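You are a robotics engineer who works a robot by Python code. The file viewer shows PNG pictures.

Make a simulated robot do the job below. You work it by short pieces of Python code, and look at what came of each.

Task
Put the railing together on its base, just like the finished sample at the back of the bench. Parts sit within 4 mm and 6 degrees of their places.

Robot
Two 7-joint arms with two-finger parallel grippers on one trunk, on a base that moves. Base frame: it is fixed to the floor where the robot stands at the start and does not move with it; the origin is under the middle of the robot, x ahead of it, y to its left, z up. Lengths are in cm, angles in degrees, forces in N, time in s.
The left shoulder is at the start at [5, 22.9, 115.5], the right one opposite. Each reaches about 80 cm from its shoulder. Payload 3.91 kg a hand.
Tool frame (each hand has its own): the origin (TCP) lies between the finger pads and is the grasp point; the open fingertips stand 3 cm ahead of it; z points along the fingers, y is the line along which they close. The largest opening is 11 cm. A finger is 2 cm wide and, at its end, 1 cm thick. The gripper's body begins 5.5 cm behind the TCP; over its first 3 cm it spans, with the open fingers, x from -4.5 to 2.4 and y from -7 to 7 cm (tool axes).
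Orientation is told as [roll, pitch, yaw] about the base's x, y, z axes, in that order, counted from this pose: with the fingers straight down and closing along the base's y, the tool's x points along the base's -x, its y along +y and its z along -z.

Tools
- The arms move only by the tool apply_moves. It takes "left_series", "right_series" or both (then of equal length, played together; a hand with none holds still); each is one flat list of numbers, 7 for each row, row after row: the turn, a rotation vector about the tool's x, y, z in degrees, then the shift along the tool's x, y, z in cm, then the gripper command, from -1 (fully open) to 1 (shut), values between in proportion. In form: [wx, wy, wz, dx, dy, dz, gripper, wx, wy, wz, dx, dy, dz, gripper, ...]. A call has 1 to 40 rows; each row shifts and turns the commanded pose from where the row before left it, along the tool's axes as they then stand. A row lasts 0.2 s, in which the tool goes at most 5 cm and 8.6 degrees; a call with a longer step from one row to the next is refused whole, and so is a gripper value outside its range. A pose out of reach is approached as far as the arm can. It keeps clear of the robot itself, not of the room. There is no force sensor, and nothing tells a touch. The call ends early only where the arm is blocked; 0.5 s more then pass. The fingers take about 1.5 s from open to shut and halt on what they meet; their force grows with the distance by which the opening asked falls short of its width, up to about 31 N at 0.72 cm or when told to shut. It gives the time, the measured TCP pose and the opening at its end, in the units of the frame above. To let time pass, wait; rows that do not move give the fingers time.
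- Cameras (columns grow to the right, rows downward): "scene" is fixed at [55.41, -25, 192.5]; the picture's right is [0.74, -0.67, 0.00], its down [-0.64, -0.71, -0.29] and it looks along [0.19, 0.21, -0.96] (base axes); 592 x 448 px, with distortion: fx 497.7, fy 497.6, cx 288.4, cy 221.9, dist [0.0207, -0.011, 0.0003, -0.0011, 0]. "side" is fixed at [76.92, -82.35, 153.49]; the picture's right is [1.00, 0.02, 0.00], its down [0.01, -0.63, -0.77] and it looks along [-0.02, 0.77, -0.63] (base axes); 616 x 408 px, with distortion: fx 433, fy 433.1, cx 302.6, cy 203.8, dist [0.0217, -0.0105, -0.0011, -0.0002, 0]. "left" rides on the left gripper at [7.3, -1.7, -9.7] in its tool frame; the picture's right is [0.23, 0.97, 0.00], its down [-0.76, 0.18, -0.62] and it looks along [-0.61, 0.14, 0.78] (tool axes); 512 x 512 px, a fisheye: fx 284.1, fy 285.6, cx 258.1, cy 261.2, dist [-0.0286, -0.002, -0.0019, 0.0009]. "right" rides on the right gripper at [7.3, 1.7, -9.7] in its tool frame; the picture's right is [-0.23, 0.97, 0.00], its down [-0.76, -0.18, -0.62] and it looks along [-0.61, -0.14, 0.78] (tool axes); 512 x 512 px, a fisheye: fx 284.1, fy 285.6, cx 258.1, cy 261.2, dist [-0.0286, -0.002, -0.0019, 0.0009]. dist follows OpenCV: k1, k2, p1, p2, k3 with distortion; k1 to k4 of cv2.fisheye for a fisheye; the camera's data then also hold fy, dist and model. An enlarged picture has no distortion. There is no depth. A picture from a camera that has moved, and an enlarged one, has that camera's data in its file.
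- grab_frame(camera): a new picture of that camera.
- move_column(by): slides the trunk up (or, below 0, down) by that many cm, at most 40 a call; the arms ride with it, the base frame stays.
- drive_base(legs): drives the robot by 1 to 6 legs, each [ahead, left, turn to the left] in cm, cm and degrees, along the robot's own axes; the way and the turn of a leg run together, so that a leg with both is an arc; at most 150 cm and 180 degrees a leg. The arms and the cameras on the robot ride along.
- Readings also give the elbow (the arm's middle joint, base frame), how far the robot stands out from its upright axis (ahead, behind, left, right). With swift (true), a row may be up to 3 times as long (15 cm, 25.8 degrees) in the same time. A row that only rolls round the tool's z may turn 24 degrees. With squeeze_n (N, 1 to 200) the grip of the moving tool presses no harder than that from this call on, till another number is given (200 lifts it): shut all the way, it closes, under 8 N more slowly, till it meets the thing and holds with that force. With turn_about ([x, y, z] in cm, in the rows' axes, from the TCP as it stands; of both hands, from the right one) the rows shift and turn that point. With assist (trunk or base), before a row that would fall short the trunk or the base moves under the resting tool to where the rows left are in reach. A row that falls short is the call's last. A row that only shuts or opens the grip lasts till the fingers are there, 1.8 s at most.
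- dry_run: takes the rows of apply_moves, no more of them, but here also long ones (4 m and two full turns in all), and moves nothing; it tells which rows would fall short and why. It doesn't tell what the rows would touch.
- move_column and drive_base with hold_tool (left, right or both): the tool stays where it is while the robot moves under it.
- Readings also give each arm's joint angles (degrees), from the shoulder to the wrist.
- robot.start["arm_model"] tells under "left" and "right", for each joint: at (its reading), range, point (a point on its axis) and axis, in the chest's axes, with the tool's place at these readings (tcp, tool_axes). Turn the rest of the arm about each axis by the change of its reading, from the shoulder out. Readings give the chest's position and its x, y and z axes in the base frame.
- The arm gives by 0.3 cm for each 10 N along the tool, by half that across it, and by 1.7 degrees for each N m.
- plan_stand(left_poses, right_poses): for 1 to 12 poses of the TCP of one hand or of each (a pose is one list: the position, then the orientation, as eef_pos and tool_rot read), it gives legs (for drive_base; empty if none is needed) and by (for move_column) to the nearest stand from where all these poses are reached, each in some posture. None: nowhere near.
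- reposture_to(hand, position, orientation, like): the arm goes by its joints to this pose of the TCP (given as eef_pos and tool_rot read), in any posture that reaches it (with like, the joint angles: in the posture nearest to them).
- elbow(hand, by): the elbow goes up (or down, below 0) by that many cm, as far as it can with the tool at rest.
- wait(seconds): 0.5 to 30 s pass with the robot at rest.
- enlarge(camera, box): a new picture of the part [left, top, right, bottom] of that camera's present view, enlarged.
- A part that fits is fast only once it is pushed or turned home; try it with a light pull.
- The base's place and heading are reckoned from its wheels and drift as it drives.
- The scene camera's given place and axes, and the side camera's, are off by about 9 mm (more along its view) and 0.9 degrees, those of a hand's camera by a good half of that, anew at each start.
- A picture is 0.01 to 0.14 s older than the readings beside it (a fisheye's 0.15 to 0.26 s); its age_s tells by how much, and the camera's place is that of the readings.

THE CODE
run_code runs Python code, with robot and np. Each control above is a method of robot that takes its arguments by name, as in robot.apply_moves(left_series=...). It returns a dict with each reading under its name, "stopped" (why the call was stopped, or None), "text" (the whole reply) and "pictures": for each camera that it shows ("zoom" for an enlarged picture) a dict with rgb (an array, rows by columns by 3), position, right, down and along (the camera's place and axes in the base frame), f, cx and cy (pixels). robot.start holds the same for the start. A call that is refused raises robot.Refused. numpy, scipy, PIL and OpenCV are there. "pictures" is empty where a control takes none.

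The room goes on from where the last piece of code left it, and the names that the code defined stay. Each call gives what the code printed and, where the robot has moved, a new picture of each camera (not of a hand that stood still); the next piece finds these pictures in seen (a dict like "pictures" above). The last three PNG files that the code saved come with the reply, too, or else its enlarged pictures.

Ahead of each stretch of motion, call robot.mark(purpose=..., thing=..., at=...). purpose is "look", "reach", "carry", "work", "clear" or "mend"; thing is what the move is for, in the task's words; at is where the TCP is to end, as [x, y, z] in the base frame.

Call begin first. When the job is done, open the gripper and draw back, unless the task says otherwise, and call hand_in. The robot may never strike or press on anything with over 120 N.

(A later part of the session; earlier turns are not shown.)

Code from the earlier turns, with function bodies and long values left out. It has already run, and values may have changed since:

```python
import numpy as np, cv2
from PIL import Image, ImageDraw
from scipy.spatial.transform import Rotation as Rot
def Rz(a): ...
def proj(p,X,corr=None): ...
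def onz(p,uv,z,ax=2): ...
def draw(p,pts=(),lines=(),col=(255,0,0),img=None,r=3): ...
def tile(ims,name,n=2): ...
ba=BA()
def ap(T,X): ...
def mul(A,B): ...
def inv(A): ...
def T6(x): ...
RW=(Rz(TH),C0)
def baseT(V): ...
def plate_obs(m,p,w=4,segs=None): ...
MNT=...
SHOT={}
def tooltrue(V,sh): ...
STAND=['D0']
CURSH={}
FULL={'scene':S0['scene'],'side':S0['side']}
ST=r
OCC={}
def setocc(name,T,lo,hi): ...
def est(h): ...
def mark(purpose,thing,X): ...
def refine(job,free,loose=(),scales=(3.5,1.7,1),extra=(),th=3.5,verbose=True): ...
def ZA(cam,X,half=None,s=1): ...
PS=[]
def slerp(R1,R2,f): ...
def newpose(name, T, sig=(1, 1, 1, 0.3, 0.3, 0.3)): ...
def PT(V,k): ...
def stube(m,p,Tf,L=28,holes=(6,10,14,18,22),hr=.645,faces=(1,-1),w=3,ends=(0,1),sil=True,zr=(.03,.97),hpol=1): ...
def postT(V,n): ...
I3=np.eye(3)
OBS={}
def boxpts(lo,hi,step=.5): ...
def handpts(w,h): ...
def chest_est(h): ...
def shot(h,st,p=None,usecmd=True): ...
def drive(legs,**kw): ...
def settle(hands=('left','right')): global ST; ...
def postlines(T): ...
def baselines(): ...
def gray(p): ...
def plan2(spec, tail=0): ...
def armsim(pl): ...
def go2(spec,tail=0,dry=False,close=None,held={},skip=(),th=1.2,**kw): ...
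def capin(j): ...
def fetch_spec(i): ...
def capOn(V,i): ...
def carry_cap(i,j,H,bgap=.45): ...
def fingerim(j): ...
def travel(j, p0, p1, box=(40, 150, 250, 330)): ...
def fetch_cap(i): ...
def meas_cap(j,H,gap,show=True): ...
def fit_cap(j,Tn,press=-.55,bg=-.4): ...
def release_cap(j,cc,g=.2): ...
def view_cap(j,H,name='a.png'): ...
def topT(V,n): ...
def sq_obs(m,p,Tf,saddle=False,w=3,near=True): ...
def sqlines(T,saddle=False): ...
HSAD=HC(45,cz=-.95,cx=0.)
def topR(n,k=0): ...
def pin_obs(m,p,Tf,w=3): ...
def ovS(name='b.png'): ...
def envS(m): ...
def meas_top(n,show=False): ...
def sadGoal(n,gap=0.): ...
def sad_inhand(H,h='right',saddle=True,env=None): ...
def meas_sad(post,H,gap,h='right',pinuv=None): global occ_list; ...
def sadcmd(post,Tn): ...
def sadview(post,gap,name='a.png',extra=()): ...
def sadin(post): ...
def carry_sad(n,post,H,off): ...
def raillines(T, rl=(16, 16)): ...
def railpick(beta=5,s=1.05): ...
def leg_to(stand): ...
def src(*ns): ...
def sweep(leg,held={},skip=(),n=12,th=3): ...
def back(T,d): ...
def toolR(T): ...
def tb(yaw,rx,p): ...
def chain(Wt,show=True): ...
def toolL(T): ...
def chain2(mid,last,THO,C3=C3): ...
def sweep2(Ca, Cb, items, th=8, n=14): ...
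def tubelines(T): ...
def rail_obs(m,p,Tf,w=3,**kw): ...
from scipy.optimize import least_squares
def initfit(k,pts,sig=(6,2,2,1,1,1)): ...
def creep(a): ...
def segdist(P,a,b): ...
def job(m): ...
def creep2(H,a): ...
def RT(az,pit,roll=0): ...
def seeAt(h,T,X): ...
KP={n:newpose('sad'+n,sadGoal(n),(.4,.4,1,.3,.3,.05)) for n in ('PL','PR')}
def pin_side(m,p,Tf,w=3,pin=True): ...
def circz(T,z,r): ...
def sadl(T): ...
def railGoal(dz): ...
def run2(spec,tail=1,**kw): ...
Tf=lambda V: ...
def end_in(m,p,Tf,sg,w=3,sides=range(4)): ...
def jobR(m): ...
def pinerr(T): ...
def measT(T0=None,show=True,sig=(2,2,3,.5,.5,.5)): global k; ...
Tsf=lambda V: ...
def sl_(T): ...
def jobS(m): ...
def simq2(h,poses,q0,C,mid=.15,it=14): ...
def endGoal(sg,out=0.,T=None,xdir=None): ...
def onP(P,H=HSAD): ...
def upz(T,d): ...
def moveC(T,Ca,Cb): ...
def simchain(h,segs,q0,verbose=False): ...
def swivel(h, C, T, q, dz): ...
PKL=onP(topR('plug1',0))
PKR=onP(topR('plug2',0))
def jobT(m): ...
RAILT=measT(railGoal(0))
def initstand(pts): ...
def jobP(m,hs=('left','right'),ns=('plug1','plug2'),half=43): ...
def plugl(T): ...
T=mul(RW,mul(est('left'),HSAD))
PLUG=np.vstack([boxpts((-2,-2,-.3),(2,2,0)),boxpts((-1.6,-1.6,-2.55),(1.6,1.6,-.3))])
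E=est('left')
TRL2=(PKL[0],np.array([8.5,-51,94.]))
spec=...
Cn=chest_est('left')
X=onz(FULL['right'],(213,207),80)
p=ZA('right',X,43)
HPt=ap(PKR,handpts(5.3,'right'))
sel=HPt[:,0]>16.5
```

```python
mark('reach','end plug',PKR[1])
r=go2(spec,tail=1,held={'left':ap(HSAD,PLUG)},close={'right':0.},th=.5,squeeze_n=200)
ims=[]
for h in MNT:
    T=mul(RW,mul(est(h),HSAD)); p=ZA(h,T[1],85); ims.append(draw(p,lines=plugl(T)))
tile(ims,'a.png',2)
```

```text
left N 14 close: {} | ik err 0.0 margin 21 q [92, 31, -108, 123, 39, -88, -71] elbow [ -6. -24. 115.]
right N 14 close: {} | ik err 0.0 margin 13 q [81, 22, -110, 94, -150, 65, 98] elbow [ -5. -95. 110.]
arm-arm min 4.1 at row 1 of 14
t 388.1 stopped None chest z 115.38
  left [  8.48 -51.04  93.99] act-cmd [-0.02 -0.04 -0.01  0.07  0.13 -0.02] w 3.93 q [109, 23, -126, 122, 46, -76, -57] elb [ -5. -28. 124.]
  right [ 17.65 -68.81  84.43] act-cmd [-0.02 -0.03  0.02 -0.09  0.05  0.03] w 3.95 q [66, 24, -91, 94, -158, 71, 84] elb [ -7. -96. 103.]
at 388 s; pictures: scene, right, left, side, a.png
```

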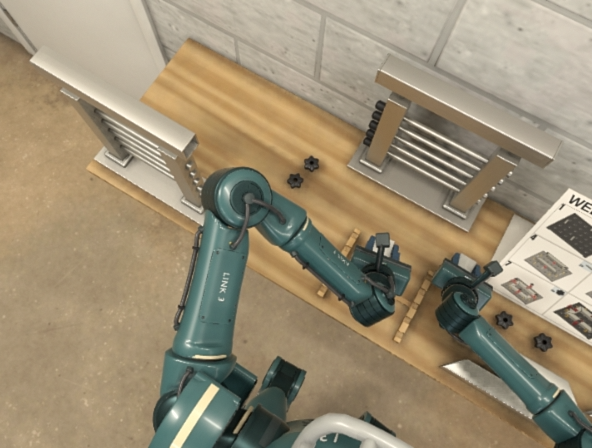

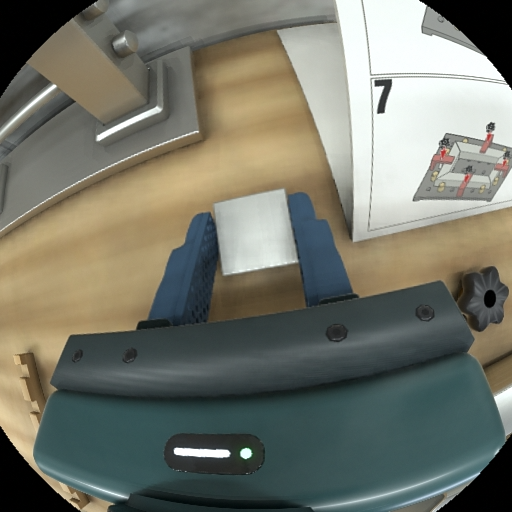

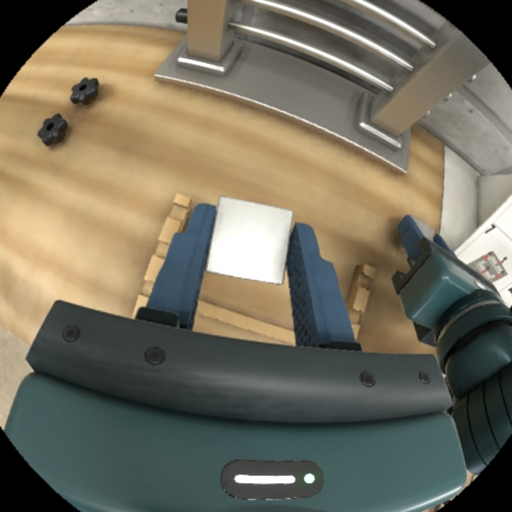

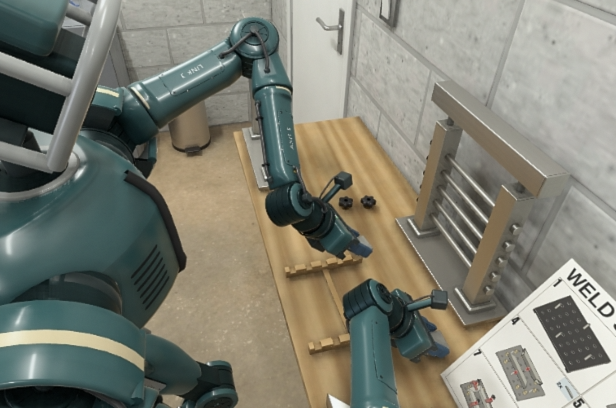

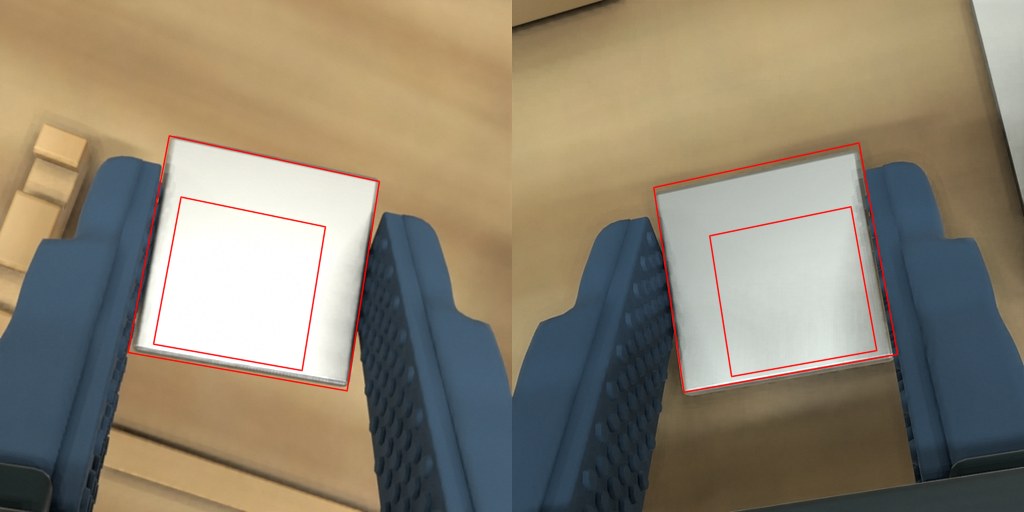

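```python
OBS.pop('plug2',None)
E=est('right'); TRR2=(PKR[0],np.array([11,-75.,95.]))
mark('carry','end plugs',onP(endGoal(-1,0))[1])
r=go2({'right':dict(w=[(E[0],E[1]+[-.7,.2,3.5],2.),(E[0],E[1]+[-4,-1,7.]),TRR2],blend=3.)},held={'right':ap(HSAD,PLUG)},th=.5)
Cn=chest_est('right'); print(Cn[1],np.degrees(np.arctan2(Cn[0][1,0],Cn[0][0,0])))
Cf=(I3,Cn[1].copy()); Cm=(I3,Cf[1]+[-22,20,0]); C5=(I3,Cf[1]+[-26,63.5,0])
it_={h:(est(h),SHOT[CURSH[h]]['q'],4.,ap(HSAD,PLUG)) for h in MNT}
sweep2(Cf,Cm,it_,th=10); sweep2(Cm,C5,{h:(moveC(v[0],Cf,Cm),)+v[1:] for h,v in it_.items()},th=12)
```

```text
right N 6 close: {} | ik err 0.0 margin 8 q [87, 41, -101, 122, -144, 78, 92] elbow [  -9. -104.  114.]
arm-arm min 5.9 at row 1 of 6
t 389.7 stopped None chest z 115.35
  right [ 11.02 -74.99  95.02] act-cmd [ 0.02  0.01  0.02 -0.02 -0.    0.05] w 3.95 q [73, 41, -85, 122, -148, 84, 82] elb [ -10. -104.  108.]
[-38.266 -61.715 115.151] -0.41391519681115085
[(('right', 'held', 'board'), (4.5, 0.0)), (('right', 'hand', 'board'), (5.1, 0.0)), (('right', 'held', 'mitre'), (6.6, 0.08)), (('left', 'held', 'rackA'), (7.4, 0.38)), (('right', 'hand', 'mitre'), (8.2, 0.15)), (('right', 'held', 'rackB'), (8.4, 0.62)), (('left', 'upper', 'railon'), (8.9, 0.23)), (('left', 'hand', 'rackA'), (9.0, 0.46))]
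[(('right', 'held', 'rackA'), (9.3, 0.15)), (('right', 'held', 'PR'), (9.5, 0.92)), (('left', 'held', 'PR'), (9.8, 0.46)), (('right', 'hand', 'PR'), (9.9, 0.92)), (('left', 'held', 'bench'), (10.2, 0.0)), (('left', 'hand', 'PR'), (10.4, 0.46)), (('right', 'held', 'headin1'), (10.5, 0.92)), (('right', 'held', 'headin2'), (10.5, 0.92))]
at 390 s; pictures: scene, right, side
```

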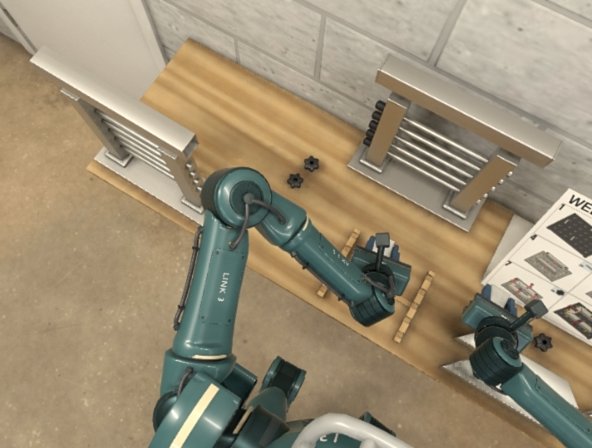

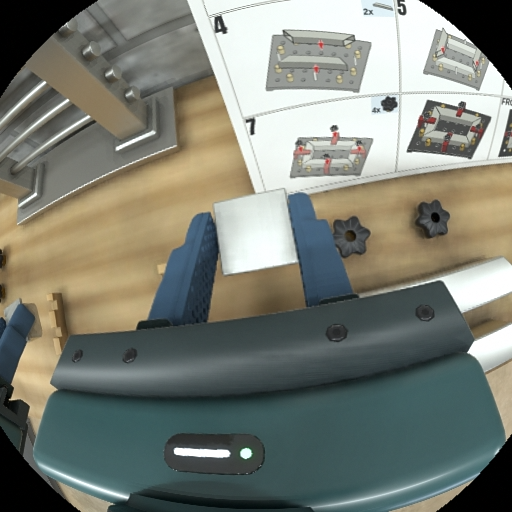

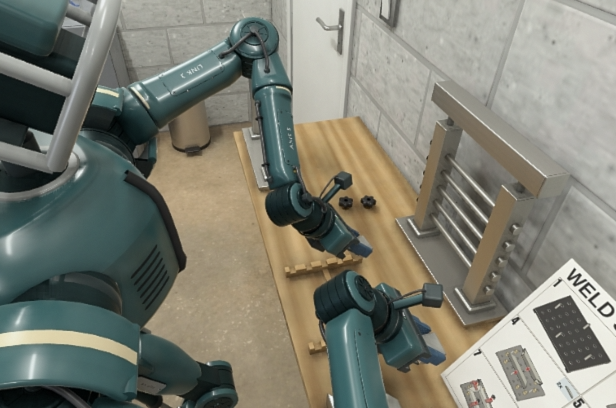

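```python
r=drive([[-23.7,20.,0.],[-5.5,43.5,0.]]); settle(); DS=STAND[-1]
BL=baselines()+postlines(postT(ba.v,'PL'))+postlines(postT(ba.v,'PR'))
tile([draw(FULL[h],lines=BL) for h in MNT]+[FULL[h]['rgb'] for h in MNT],'a.png',2)
```

```text
t 396.1 stopped None chest z 115.34
  left [-19.87  10.6   94.04] act-cmd [ 0.01  0.   -0.01 -0.01  0.01 -0.01] w 3.93 q [109, 23, -126, 122, 46, -76, -57] elb [-33.  34. 124.]
  right [-17.2  -13.13  95.  ] act-cmd [-0.   -0.02  0.02 -0.02  0.03  0.01] w 3.95 q [73, 41, -85, 121, -148, 84, 82] elb [-38. -42. 108.]
base [-0.17, 9.21, 13.9] chest [-66.574   0.178 115.226]
at 397 s; pictures: scene, right, left, side, a.png
```

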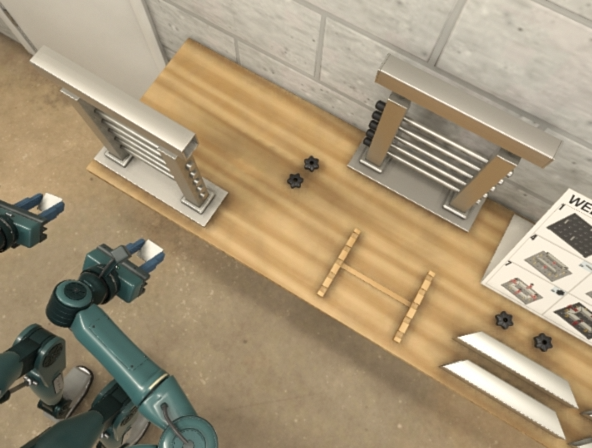

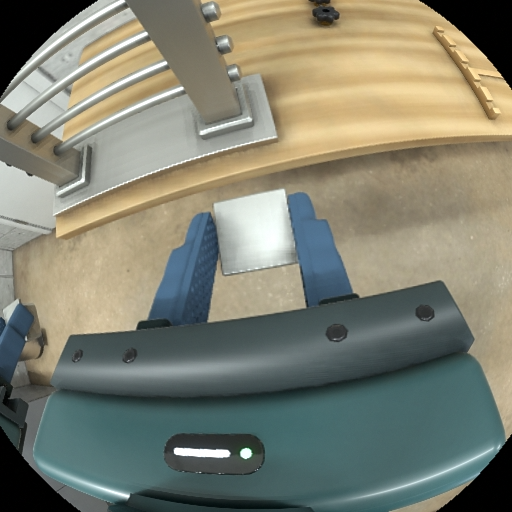

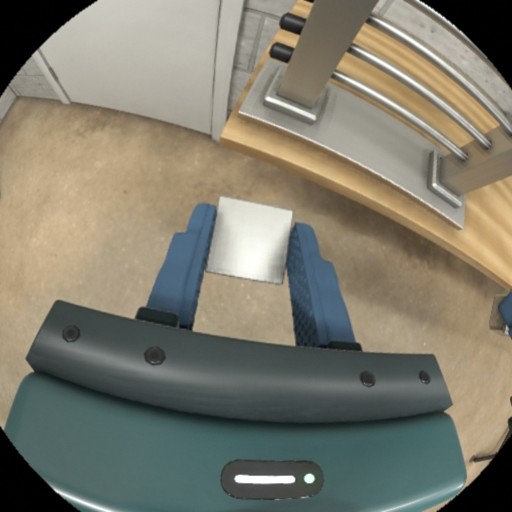

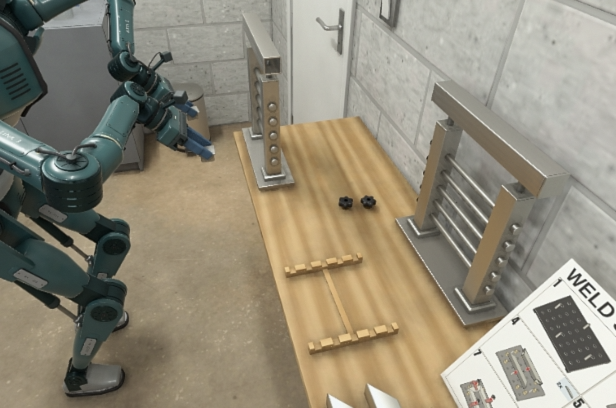

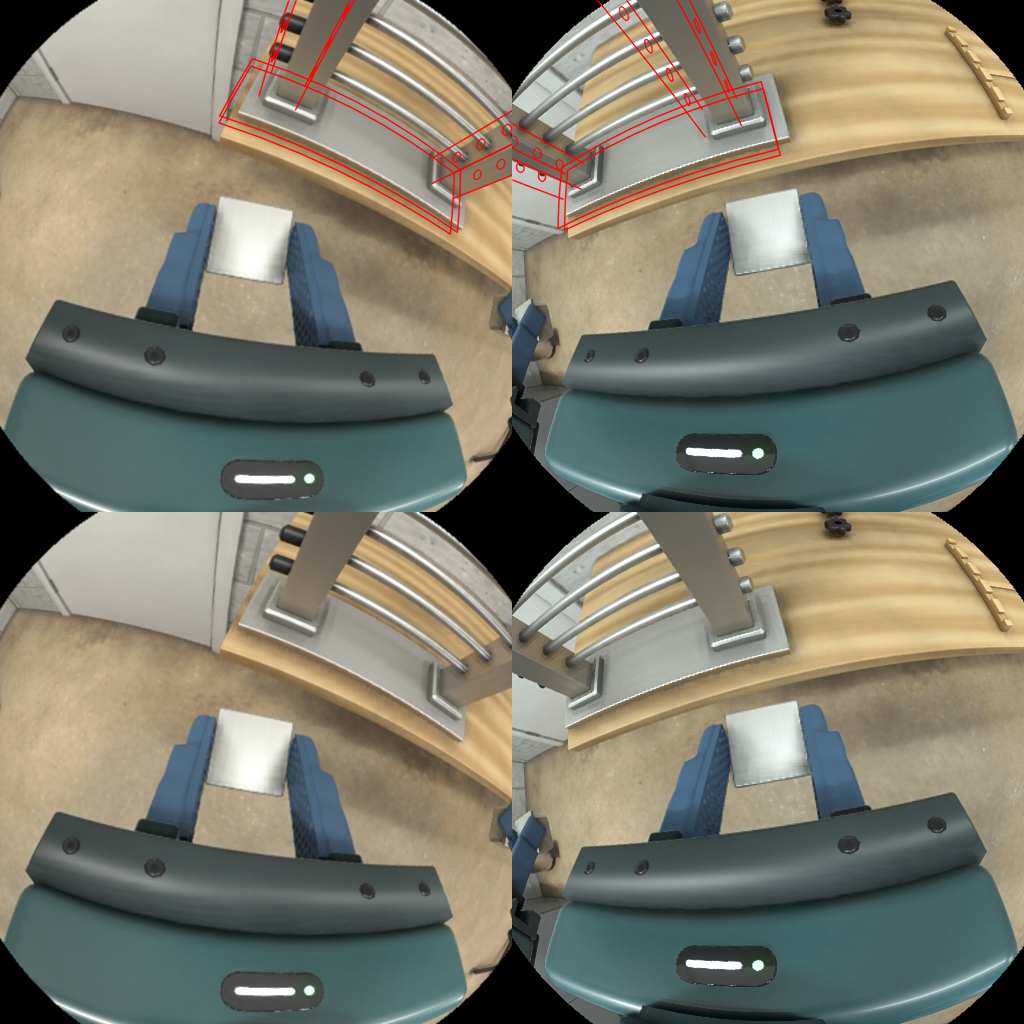

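```python
B=baseT(ba.v); sl,sr=CURSH['left'],CURSH['right']
initstand([(FULL['left'],ap(B,[-5,16,1.4]),(239,112)),(FULL['left'],ap(B,[-5,-16,1.4]),(464,222)),(FULL['right'],ap(B,[-5,-16,1.4]),(276,135)),(FULL['right'],ap(B,[5,-16,1.4]),(260,75)),(FULL['right'],ap(B,[-5,16,1.4]),(55,210))])
ba.pr[DS]=(ba.v[DS].copy(),ba.pr[DS][1])
def job(m):
    PS[:]=[]
    for h in MNT:
        for n,y in (('PL',11),('PR',-11)):
            p=ZA(h,ap(baseT(ba.v),[0,y,3]),55); plate_obs(m,p,4); stube(m,p,lambda V,n=n:postT(V,n),holes=(),ends=(),zr=(.08,.5)); PS.append(p)
m=refine(job,[DS,sl,sr],scales=(4,2,1)); ba.show(DS); ba.show(sl); ba.show(sr)
tile([draw(p,lines=BL,img=m.img(p)) for p in PS],'a.png',2)
pp={h:ZA(h,mul(RW,mul(est(h),HSAD))[1],62) for h in MNT}
tile([cv2.resize(pp[h]['rgb'],None,fx=1.8,fy=1.8,interpolation=cv2.INTER_CUBIC) for h in MNT],'b.png',2)
print(chest_est('left')[1])
```

```text
[ 0.31 -1.92  1.08] [-0.1 -2.3  0.2  2.9  0.9 -0.8 -0.5 -3.1 -2.1  2.6  0.4 -1.   0.5]
cost 35.0 n 34 it 2
dropped ['plate0']
D8 [ 0.007 -0.004  0.745 -0.789  1.749 -0.021] +- [0.037 0.039 0.11  0.097 0.096 0.029]
s252l [-0.037 -0.064 -0.106  0.024 -0.053  0.028] +- [0.081 0.088 0.077 0.079 0.094 0.082]
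s253r [ 0.085 -0.073  0.145 -0.138  0.063  0.105] +- [0.082 0.089 0.078 0.079 0.094 0.081]
[-67.69    1.459 115.312]
at 397 s; pictures: a.png, b.png
```

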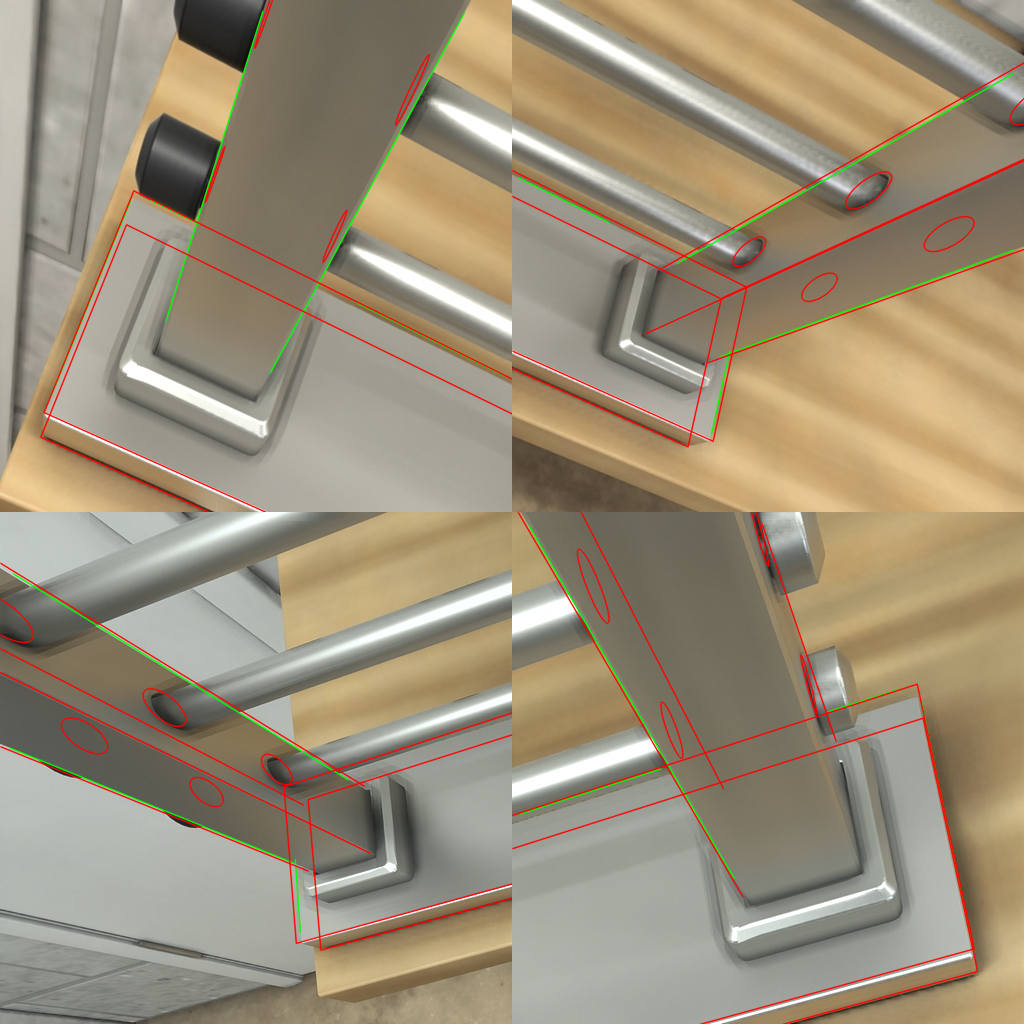

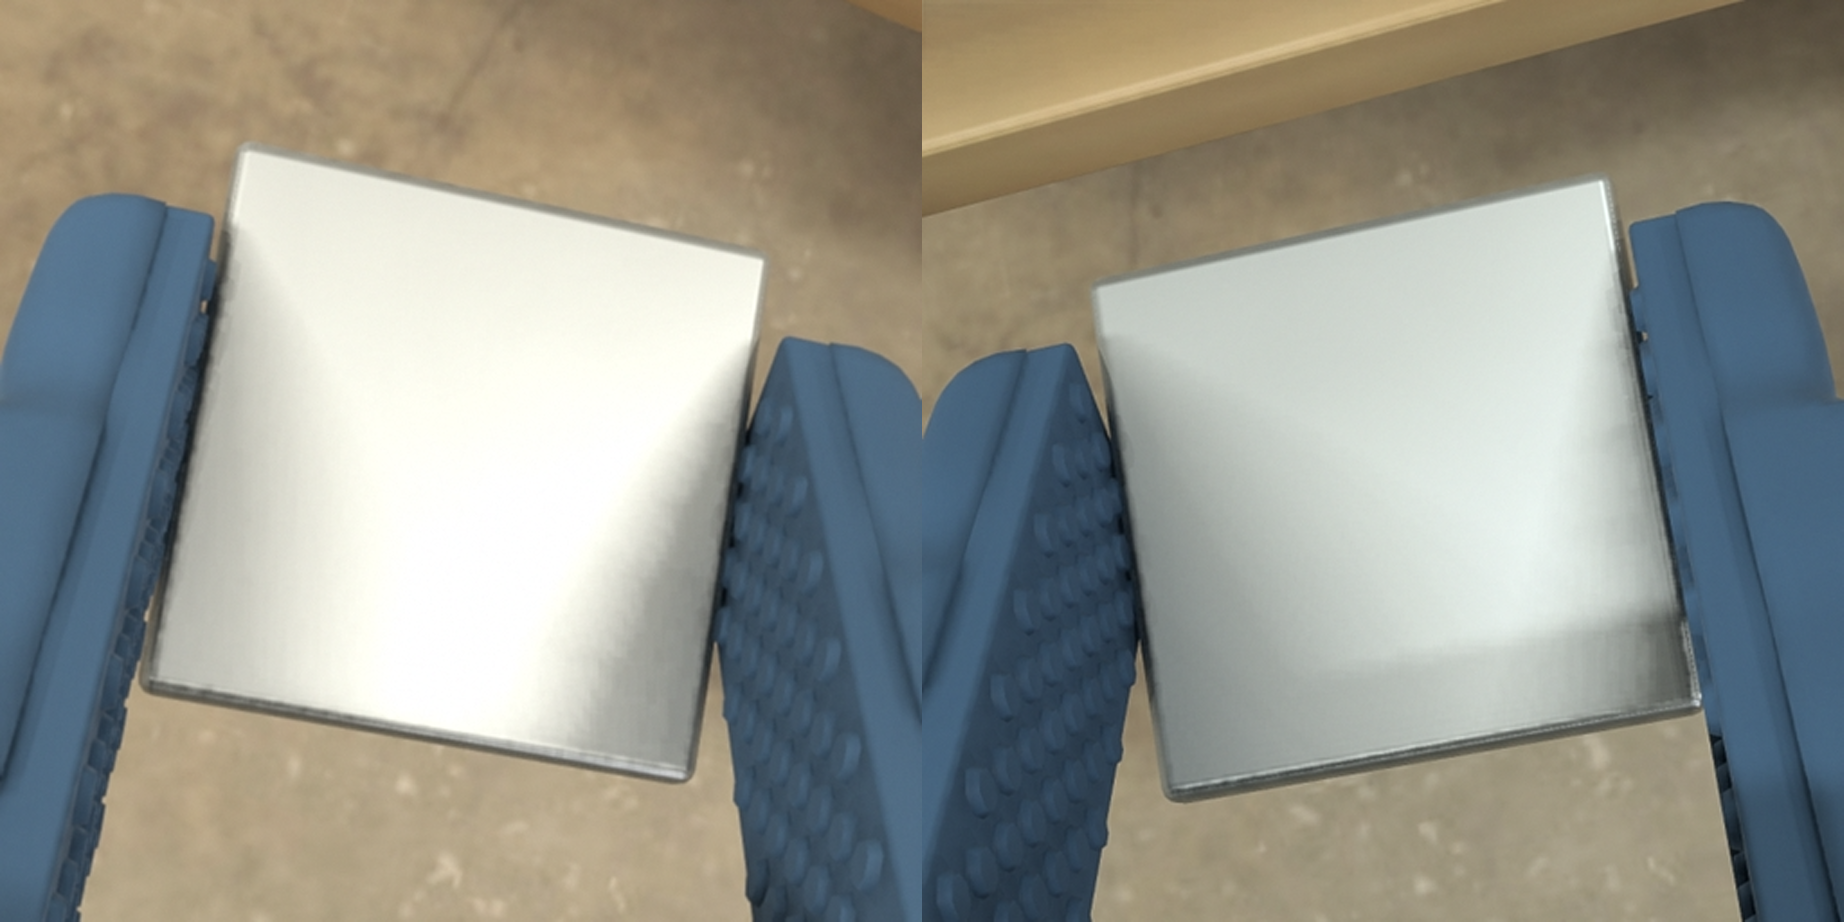

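```python
cs=np.array([[1.975,1.975,-.08],[1.975,-1.975,-.08],[-1.975,-1.975,-.2],[-1.975,1.975,-.2]])
UV={'left':[(243,142),(767,252),(690,785),(138,690)],'right':[(168,284),(689,173),(783,710),(245,804)]}
HPL={}
for h in MNT:
    Tt=tooltrue(ba.v,CURSH[h]); uv=(np.array(UV[h])+.5)/1.8-.5
    f=lambda x:np.r_[(proj(pp[h],ap(mul(Tt,mul(HSAD,T6(x))),cs))-uv).ravel()/1.2,x/[.7,.7,.7,.3,.1,.25]]
    s=least_squares(f,np.zeros(6)); HPL[h]=mul(HSAD,T6(s.x)); print(h,s.x.round(2),s.fun[:8].round(1))
Cn=chest_est('left'); SG={'left':1,'right':-1}
def insT(h,out,T=None): return onP(endGoal(SG[h],out,T),HPL[h])
GLp,GRp=insT('left',4.),insT('right',4.)
MIDL=(Rz(28)@GLp[0],np.array([-12,22,109.])); MIDR=(Rz(-15)@slerp(est('right')[0],GRp[0],.8) if False else GRp[0],np.array([-8,-24,112.]))
simchain('left',[(Cn,[est('left'),MIDL,insT('left',6.5),GLp,insT('left',0)])],SHOT[sl]['q'])
simchain('left',[(Cn,[est('left'),(GLp[0],GLp[1]+[-4,3,-2]),GLp,insT('left',0)])],SHOT[sl]['q'])
simchain('right',[(Cn,[est('right'),(GRp[0],GRp[1]+[-3,-3,-2]),GRp,insT('right',0)])],SHOT[sr]['q'])
spec={'left':dict(w=[MIDL,insT('left',6.5),GLp+(2.,)],blend=4.),'right':dict(w=[(GRp[0],GRp[1]+[-3,-3,-2]),GRp+(2.,)],blend=4.,delay=2)}
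go2(spec,tail=2,held={h:ap(HPL[h],PLUG) for h in MNT},dry=True,th=4)
```

```text
left [ 0.03  0.36  0.33  0.05 -0.03  0.07] [-1.5 -0.1  1.5  1.  -0.6 -0.8  0.6 -0.1]
right [-0.03  0.29 -0.24 -0.1   0.04  0.05] [-0.2 -0.3 -0.4  0.1  0.2  0.4  0.4 -0.2]
    [77, 50, -72, 83, -36, 14, 27] mg16 dq14 q6>4 e0.0 ac15
    [116, 44, -133, 83, 74, 26, -55] mg2 dq11 q6>4 e0.0 ac15
    [67, 45, -55, 81, -59, 22, 42] mg18 dq11 q6>22 e0.0 ac15
left N 20 close: {('railon', 'held'): (1.75, 17), ('railon', 'hand'): (3.28, 17)} | ik err 0.0 margin 16 q [84, 54, -83, 81, -8, 18, 4] elbow [-43.  48. 113.]
right N 20 close: {('railon', 'held'): (1.75, 17), ('railon', 'hand'): (3.3, 19)} | ik err 0.0 margin 16 q [67, 48, -55, 78, -49, 26, 33] elbow [-42. -44. 108.]
arm-arm min 12.1 at row 0 of 20
DRY every row is in reach
at 397 s; pictures: scene, side
```

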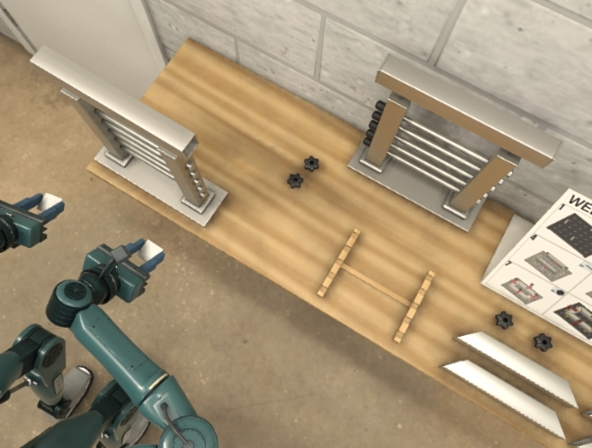

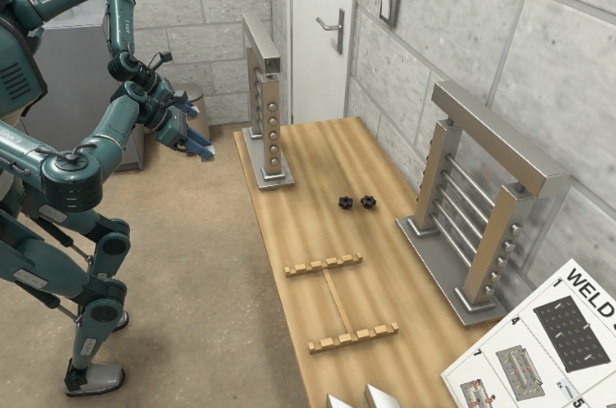

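```python
GLp,GRp=insT('left',3.4),insT('right',3.4)
spec={'left':dict(w=[MIDL,insT('left',6.5),GLp+(1.6,)],blend=4.),'right':dict(w=[(GRp[0],GRp[1]+[-3,-3.5,-2]),insT('right',5.),GRp+(1.6,)],blend=4.,delay=2)}
mark('carry','end plugs',insT('right',0)[1])
r=go2(spec,tail=2,held={h:ap(HPL[h],PLUG) for h in MNT},th=1.)
LL=tubelines(mul(RW,RAILT)); PT_={h:mul(RW,mul(est(h),HPL[h])) for h in MNT}; LP=plugl(PT_['left'])+plugl(PT_['right'])
ps=[ZA(cam,ap(PT_[h],[0,0,-2.5]),32) for cam in ('scene','side') for h in MNT]
tile([draw(p,lines=LL+LP) for p in ps],'a.png',2); tile([p['rgb'] for p in ps],'b.png',2)
```

```text
left N 21 close: {} | ik err 0.0 margin 16 q [84, 54, -83, 81, -8, 17, 4] elbow [-43.  48. 113.]
right N 21 close: {} | ik err 0.0 margin 16 q [68, 48, -55, 79, -50, 25, 33] elbow [-42. -43. 108.]
arm-arm min 12.0 at row 0 of 21
t 401.0 stopped None chest z 115.16
  left [ -1.6   23.21 114.47] act-cmd [ 0.01  0.04  0.02  0.12  0.04 -0.07] w 3.93 q [76, 53, -70, 81, -30, 19, 21] elb [-43.  48. 111.]
  right [ -1.16 -19.86 114.46] act-cmd [-0.03 -0.01  0.03 -0.07  0.22 -0.09] w 3.95 q [64, 46, -49, 79, -58, 28, 38] elb [-42. -43. 106.]
at 401 s; pictures: scene, right, left, side, a.png, b.png
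```

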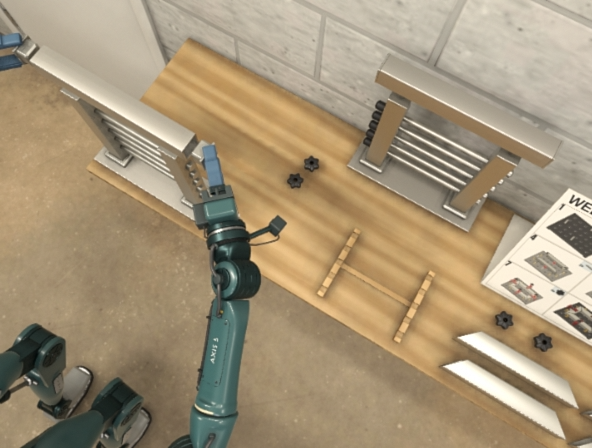

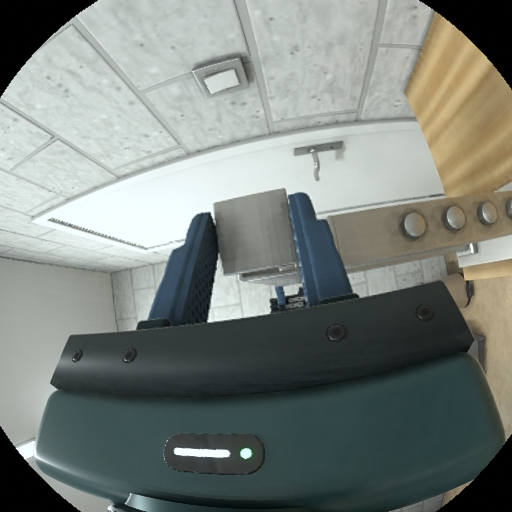

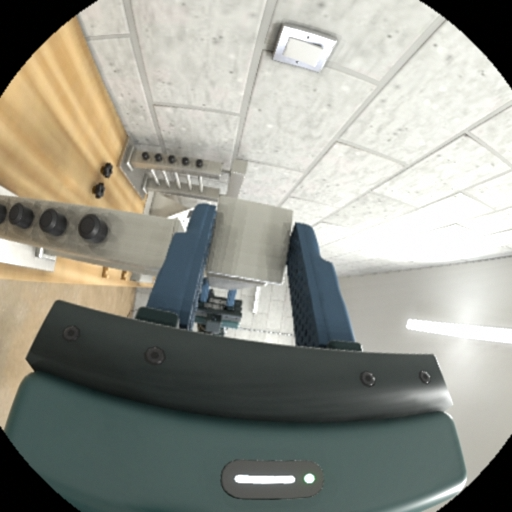

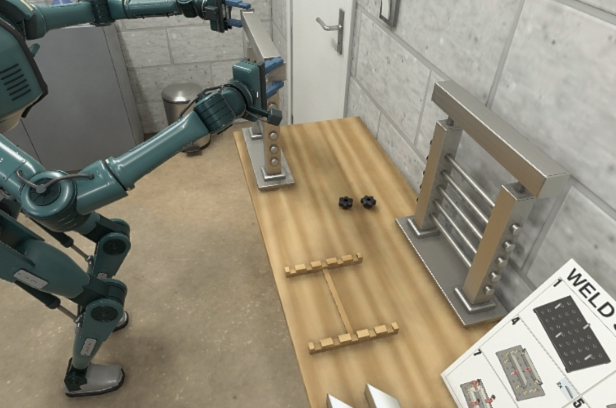

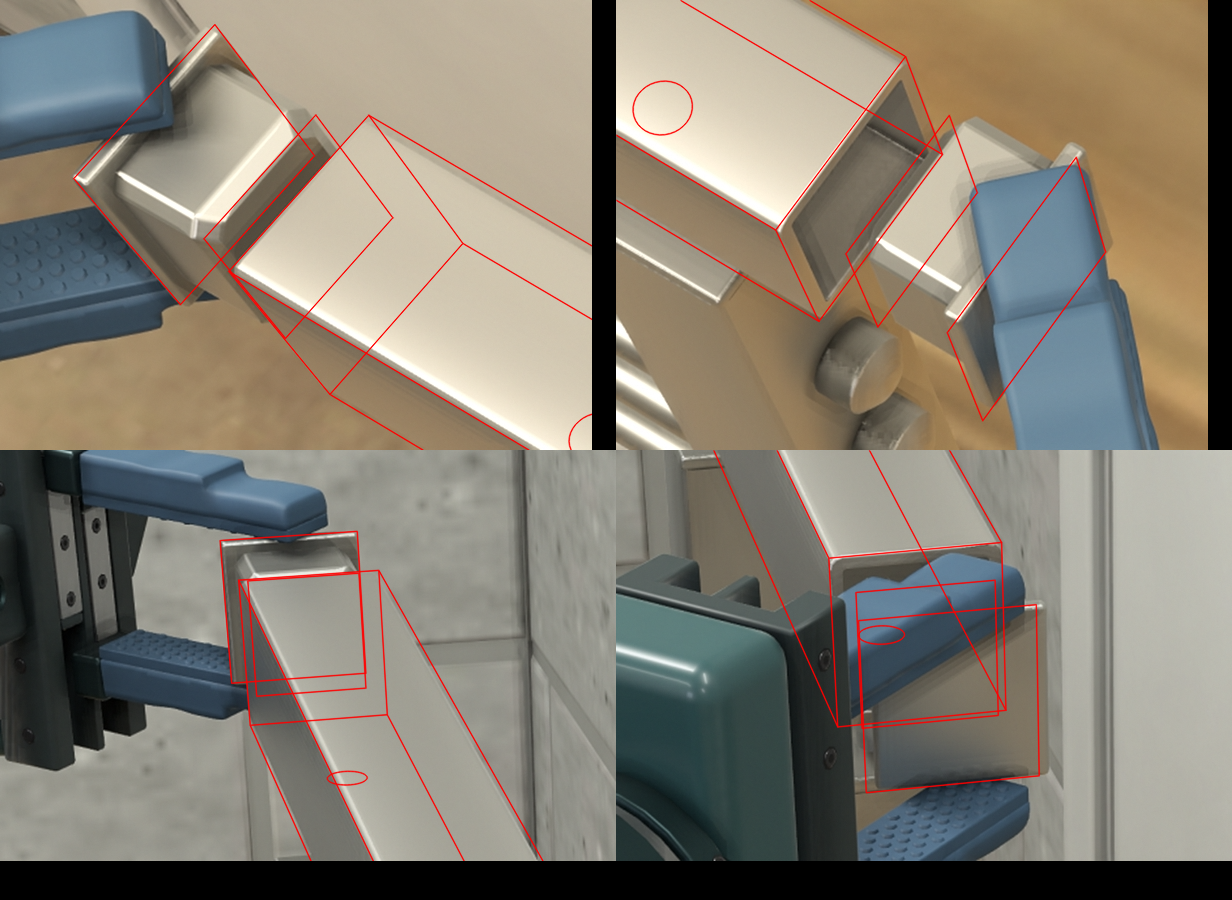

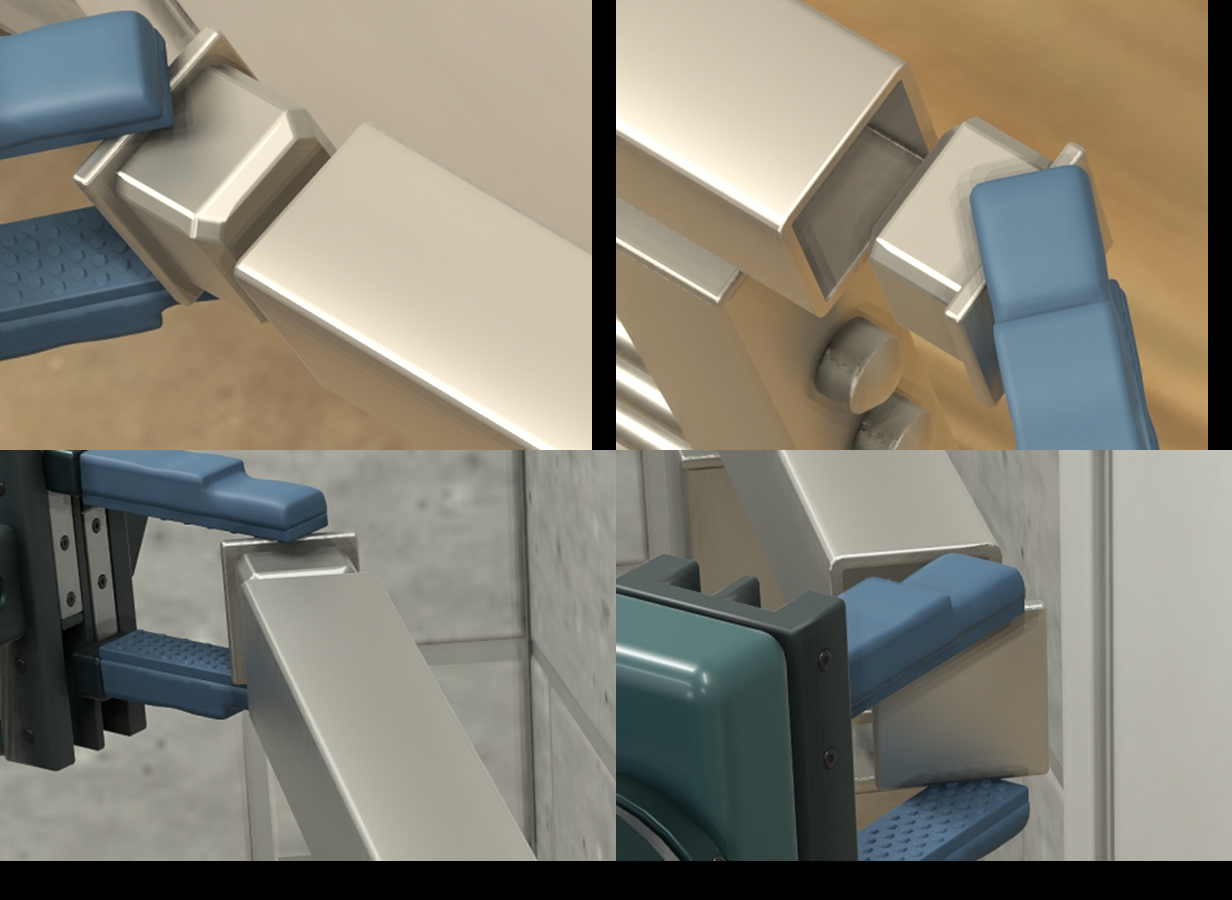

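```python
sl,sr=CURSH['left'],CURSH['right']
def plugerr(h,P):
    G=endGoal(SG[h],0); tip=ap(P,[0,0,-2.55]); t_=ap(inv(G),tip); D=mul(inv(G),P)
    return 'tip (u,z)=(%.2f,%.2f) out %.2f rot(rail axes) %s'%(t_[0],(G[0]@t_*[0,0,1]).sum()-0*t_[2],D[1][2],np.degrees(Rot.from_matrix(P[0]@G[0].T).as_rotvec()).round(2))
def jobH(m,hs=('left','right')):
    PS[:]=[]
    for h in hs:
        n='PL' if h=='left' else 'PR'
        for z in (24,15):
            p=ZA(h,ap(postT(ba.v,n),[0,2*SG[h],z]),55); PS.append(p)
            stube(m,p,lambda V,n=n:postT(V,n),holes=(),ends=(),zr=(.35,.93))
ps=[ZA(h,ap(postT(ba.v,'PL' if h=='left' else 'PR'),[0,2*SG[h],z]),55) for h in MNT for z in (25,)]+[ZA(h,mul(RW,mul(est(h),HPL[h]))[1],70) for h in MNT]
BL2=BL+LL+sadl(PT(ba.v,KP['PL']))+sadl(PT(ba.v,KP['PR']))
tile([draw(p,lines=postlines(postT(ba.v,'PL' if p['cam']=='left' else 'PR'))+LL+sqlines(PT(ba.v,KP['PL' if p['cam']=='left' else 'PR']))[:1]+plugl(PT_[p['cam']])[:1]) for p in ps],'a.png',2)
for h in MNT: print(h,plugerr(h,mul(est(h),HPL[h])))
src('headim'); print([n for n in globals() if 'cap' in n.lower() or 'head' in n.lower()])
```

```text
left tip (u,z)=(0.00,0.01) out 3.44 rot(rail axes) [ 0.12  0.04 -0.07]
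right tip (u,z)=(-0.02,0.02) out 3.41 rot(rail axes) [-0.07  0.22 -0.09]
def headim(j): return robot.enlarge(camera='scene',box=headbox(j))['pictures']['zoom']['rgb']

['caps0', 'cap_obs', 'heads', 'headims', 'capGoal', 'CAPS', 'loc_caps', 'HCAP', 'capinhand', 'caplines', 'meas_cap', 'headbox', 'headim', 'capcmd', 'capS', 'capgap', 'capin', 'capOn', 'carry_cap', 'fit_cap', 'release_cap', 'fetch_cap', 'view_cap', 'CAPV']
at 401 s; pictures: a.png
```

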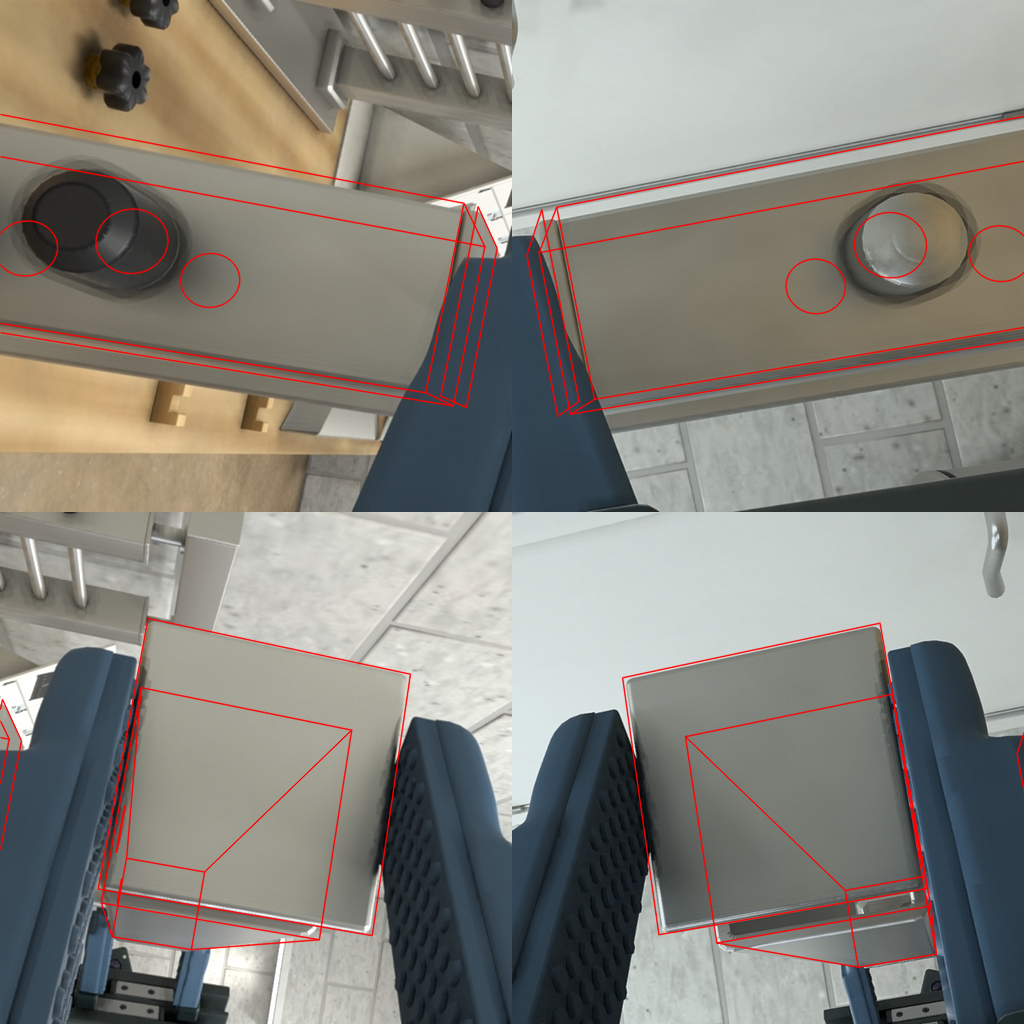

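```python
KR=newpose('railon',RAILT,(.02,.02,.02,.01,.01,.01)); TRf=lambda V:PT(V,KR)
def jobH(m,hs=('left','right')):
    PS[:]=[]
    for h in hs:
        n='PL' if h=='left' else 'PR'; sg=SG[h]
        setocc('plug',mul(RW,mul(est(h),HPL[h])),(-2.05,-2.05,-.35),(2.05,2.05,.02))
        p=ZA(h,ap(postT(ba.v,n),[0,2*sg,23]),60); PS.append(p)
        m.cyl(p,lambda V,n=n,sg=sg:(ap(postT(V,n),[1.76,1.76*sg,19]),ap(postT(V,n),[1.76,1.76*sg,27.3]),.24),'pfar',w=3,out=RW[0]@[1,0,0],t0=0,t1=1,px=1.2)
        m.line(p,lambda V,n=n,sg=sg:ap(postT(V,n),[[.9,2*sg,28.],[1.7,2*sg,28.]]),'ptop',w=3,t0=0,t1=1,px=2)
        p=ZA(h,ap(TRf(ba.v),[-2,-sg*13,0]),43); PS.append(p)
        for zs in (-1,1):
            m.cyl(p,lambda V,zs=zs,sg=sg:(ap(TRf(V),[-1.76,-sg*15.8,1.76*zs]),ap(TRf(V),[-1.76,-sg*2,1.76*zs]),.24),'long',w=3,out=RW[0]@[-.3,0,-zs],t0=0,t1=1,px=1.5)
        m.line(p,lambda V,sg=sg:ap(TRf(V),[[-2+.286,-sg*16,-1.4],[-2+.286,-sg*16,1.4]]),'inner',w=3,t0=0,t1=1,px=1.5)
    OCC.pop('plug')
m=refine(jobH,[sl,sr],scales=(5,2.5,1)); ba.show(sl); ba.show(sr)
for h in MNT: print(h,plugerr(h,mul(est(h),HPL[h])))
PT_={h:mul(RW,mul(est(h),HPL[h])) for h in MNT}; LP=plugl(PT_['left'])+plugl(PT_['right'])
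tile([draw(p,lines=postlines(postT(ba.v,'PL' if p['cam']=='left' else 'PR'))[:5]+LL,img=m.img(p)) for p in PS]+[PS[1]['rgb'],PS[3]['rgb']],'a.png',3)
ps=[ZA(cam,ap(PT_[h],[0,0,-2.5]),32) for cam in ('scene','side') for h in MNT]
tile([draw(p,lines=LL+LP) for p in ps],'b.png',2)
```

```text
cost 13.1 n 12 it 0
s254l [-0.065  0.059  0.041  0.102 -0.02  -0.097] +- [0.086 0.078 0.083 0.068 0.025 0.077]
s255r [ 0.035 -0.072  0.009  0.221 -0.061  0.159] +- [0.095 0.088 0.09  0.07  0.077 0.083]
left tip (u,z)=(0.02,0.04) out 3.67 rot(rail axes) [ 0.16 -0.02 -0.04]
right tip (u,z)=(0.19,0.14) out 3.48 rot(rail axes) [-0.07  0.29 -0.05]
at 401 s; pictures: a.png, b.png
```

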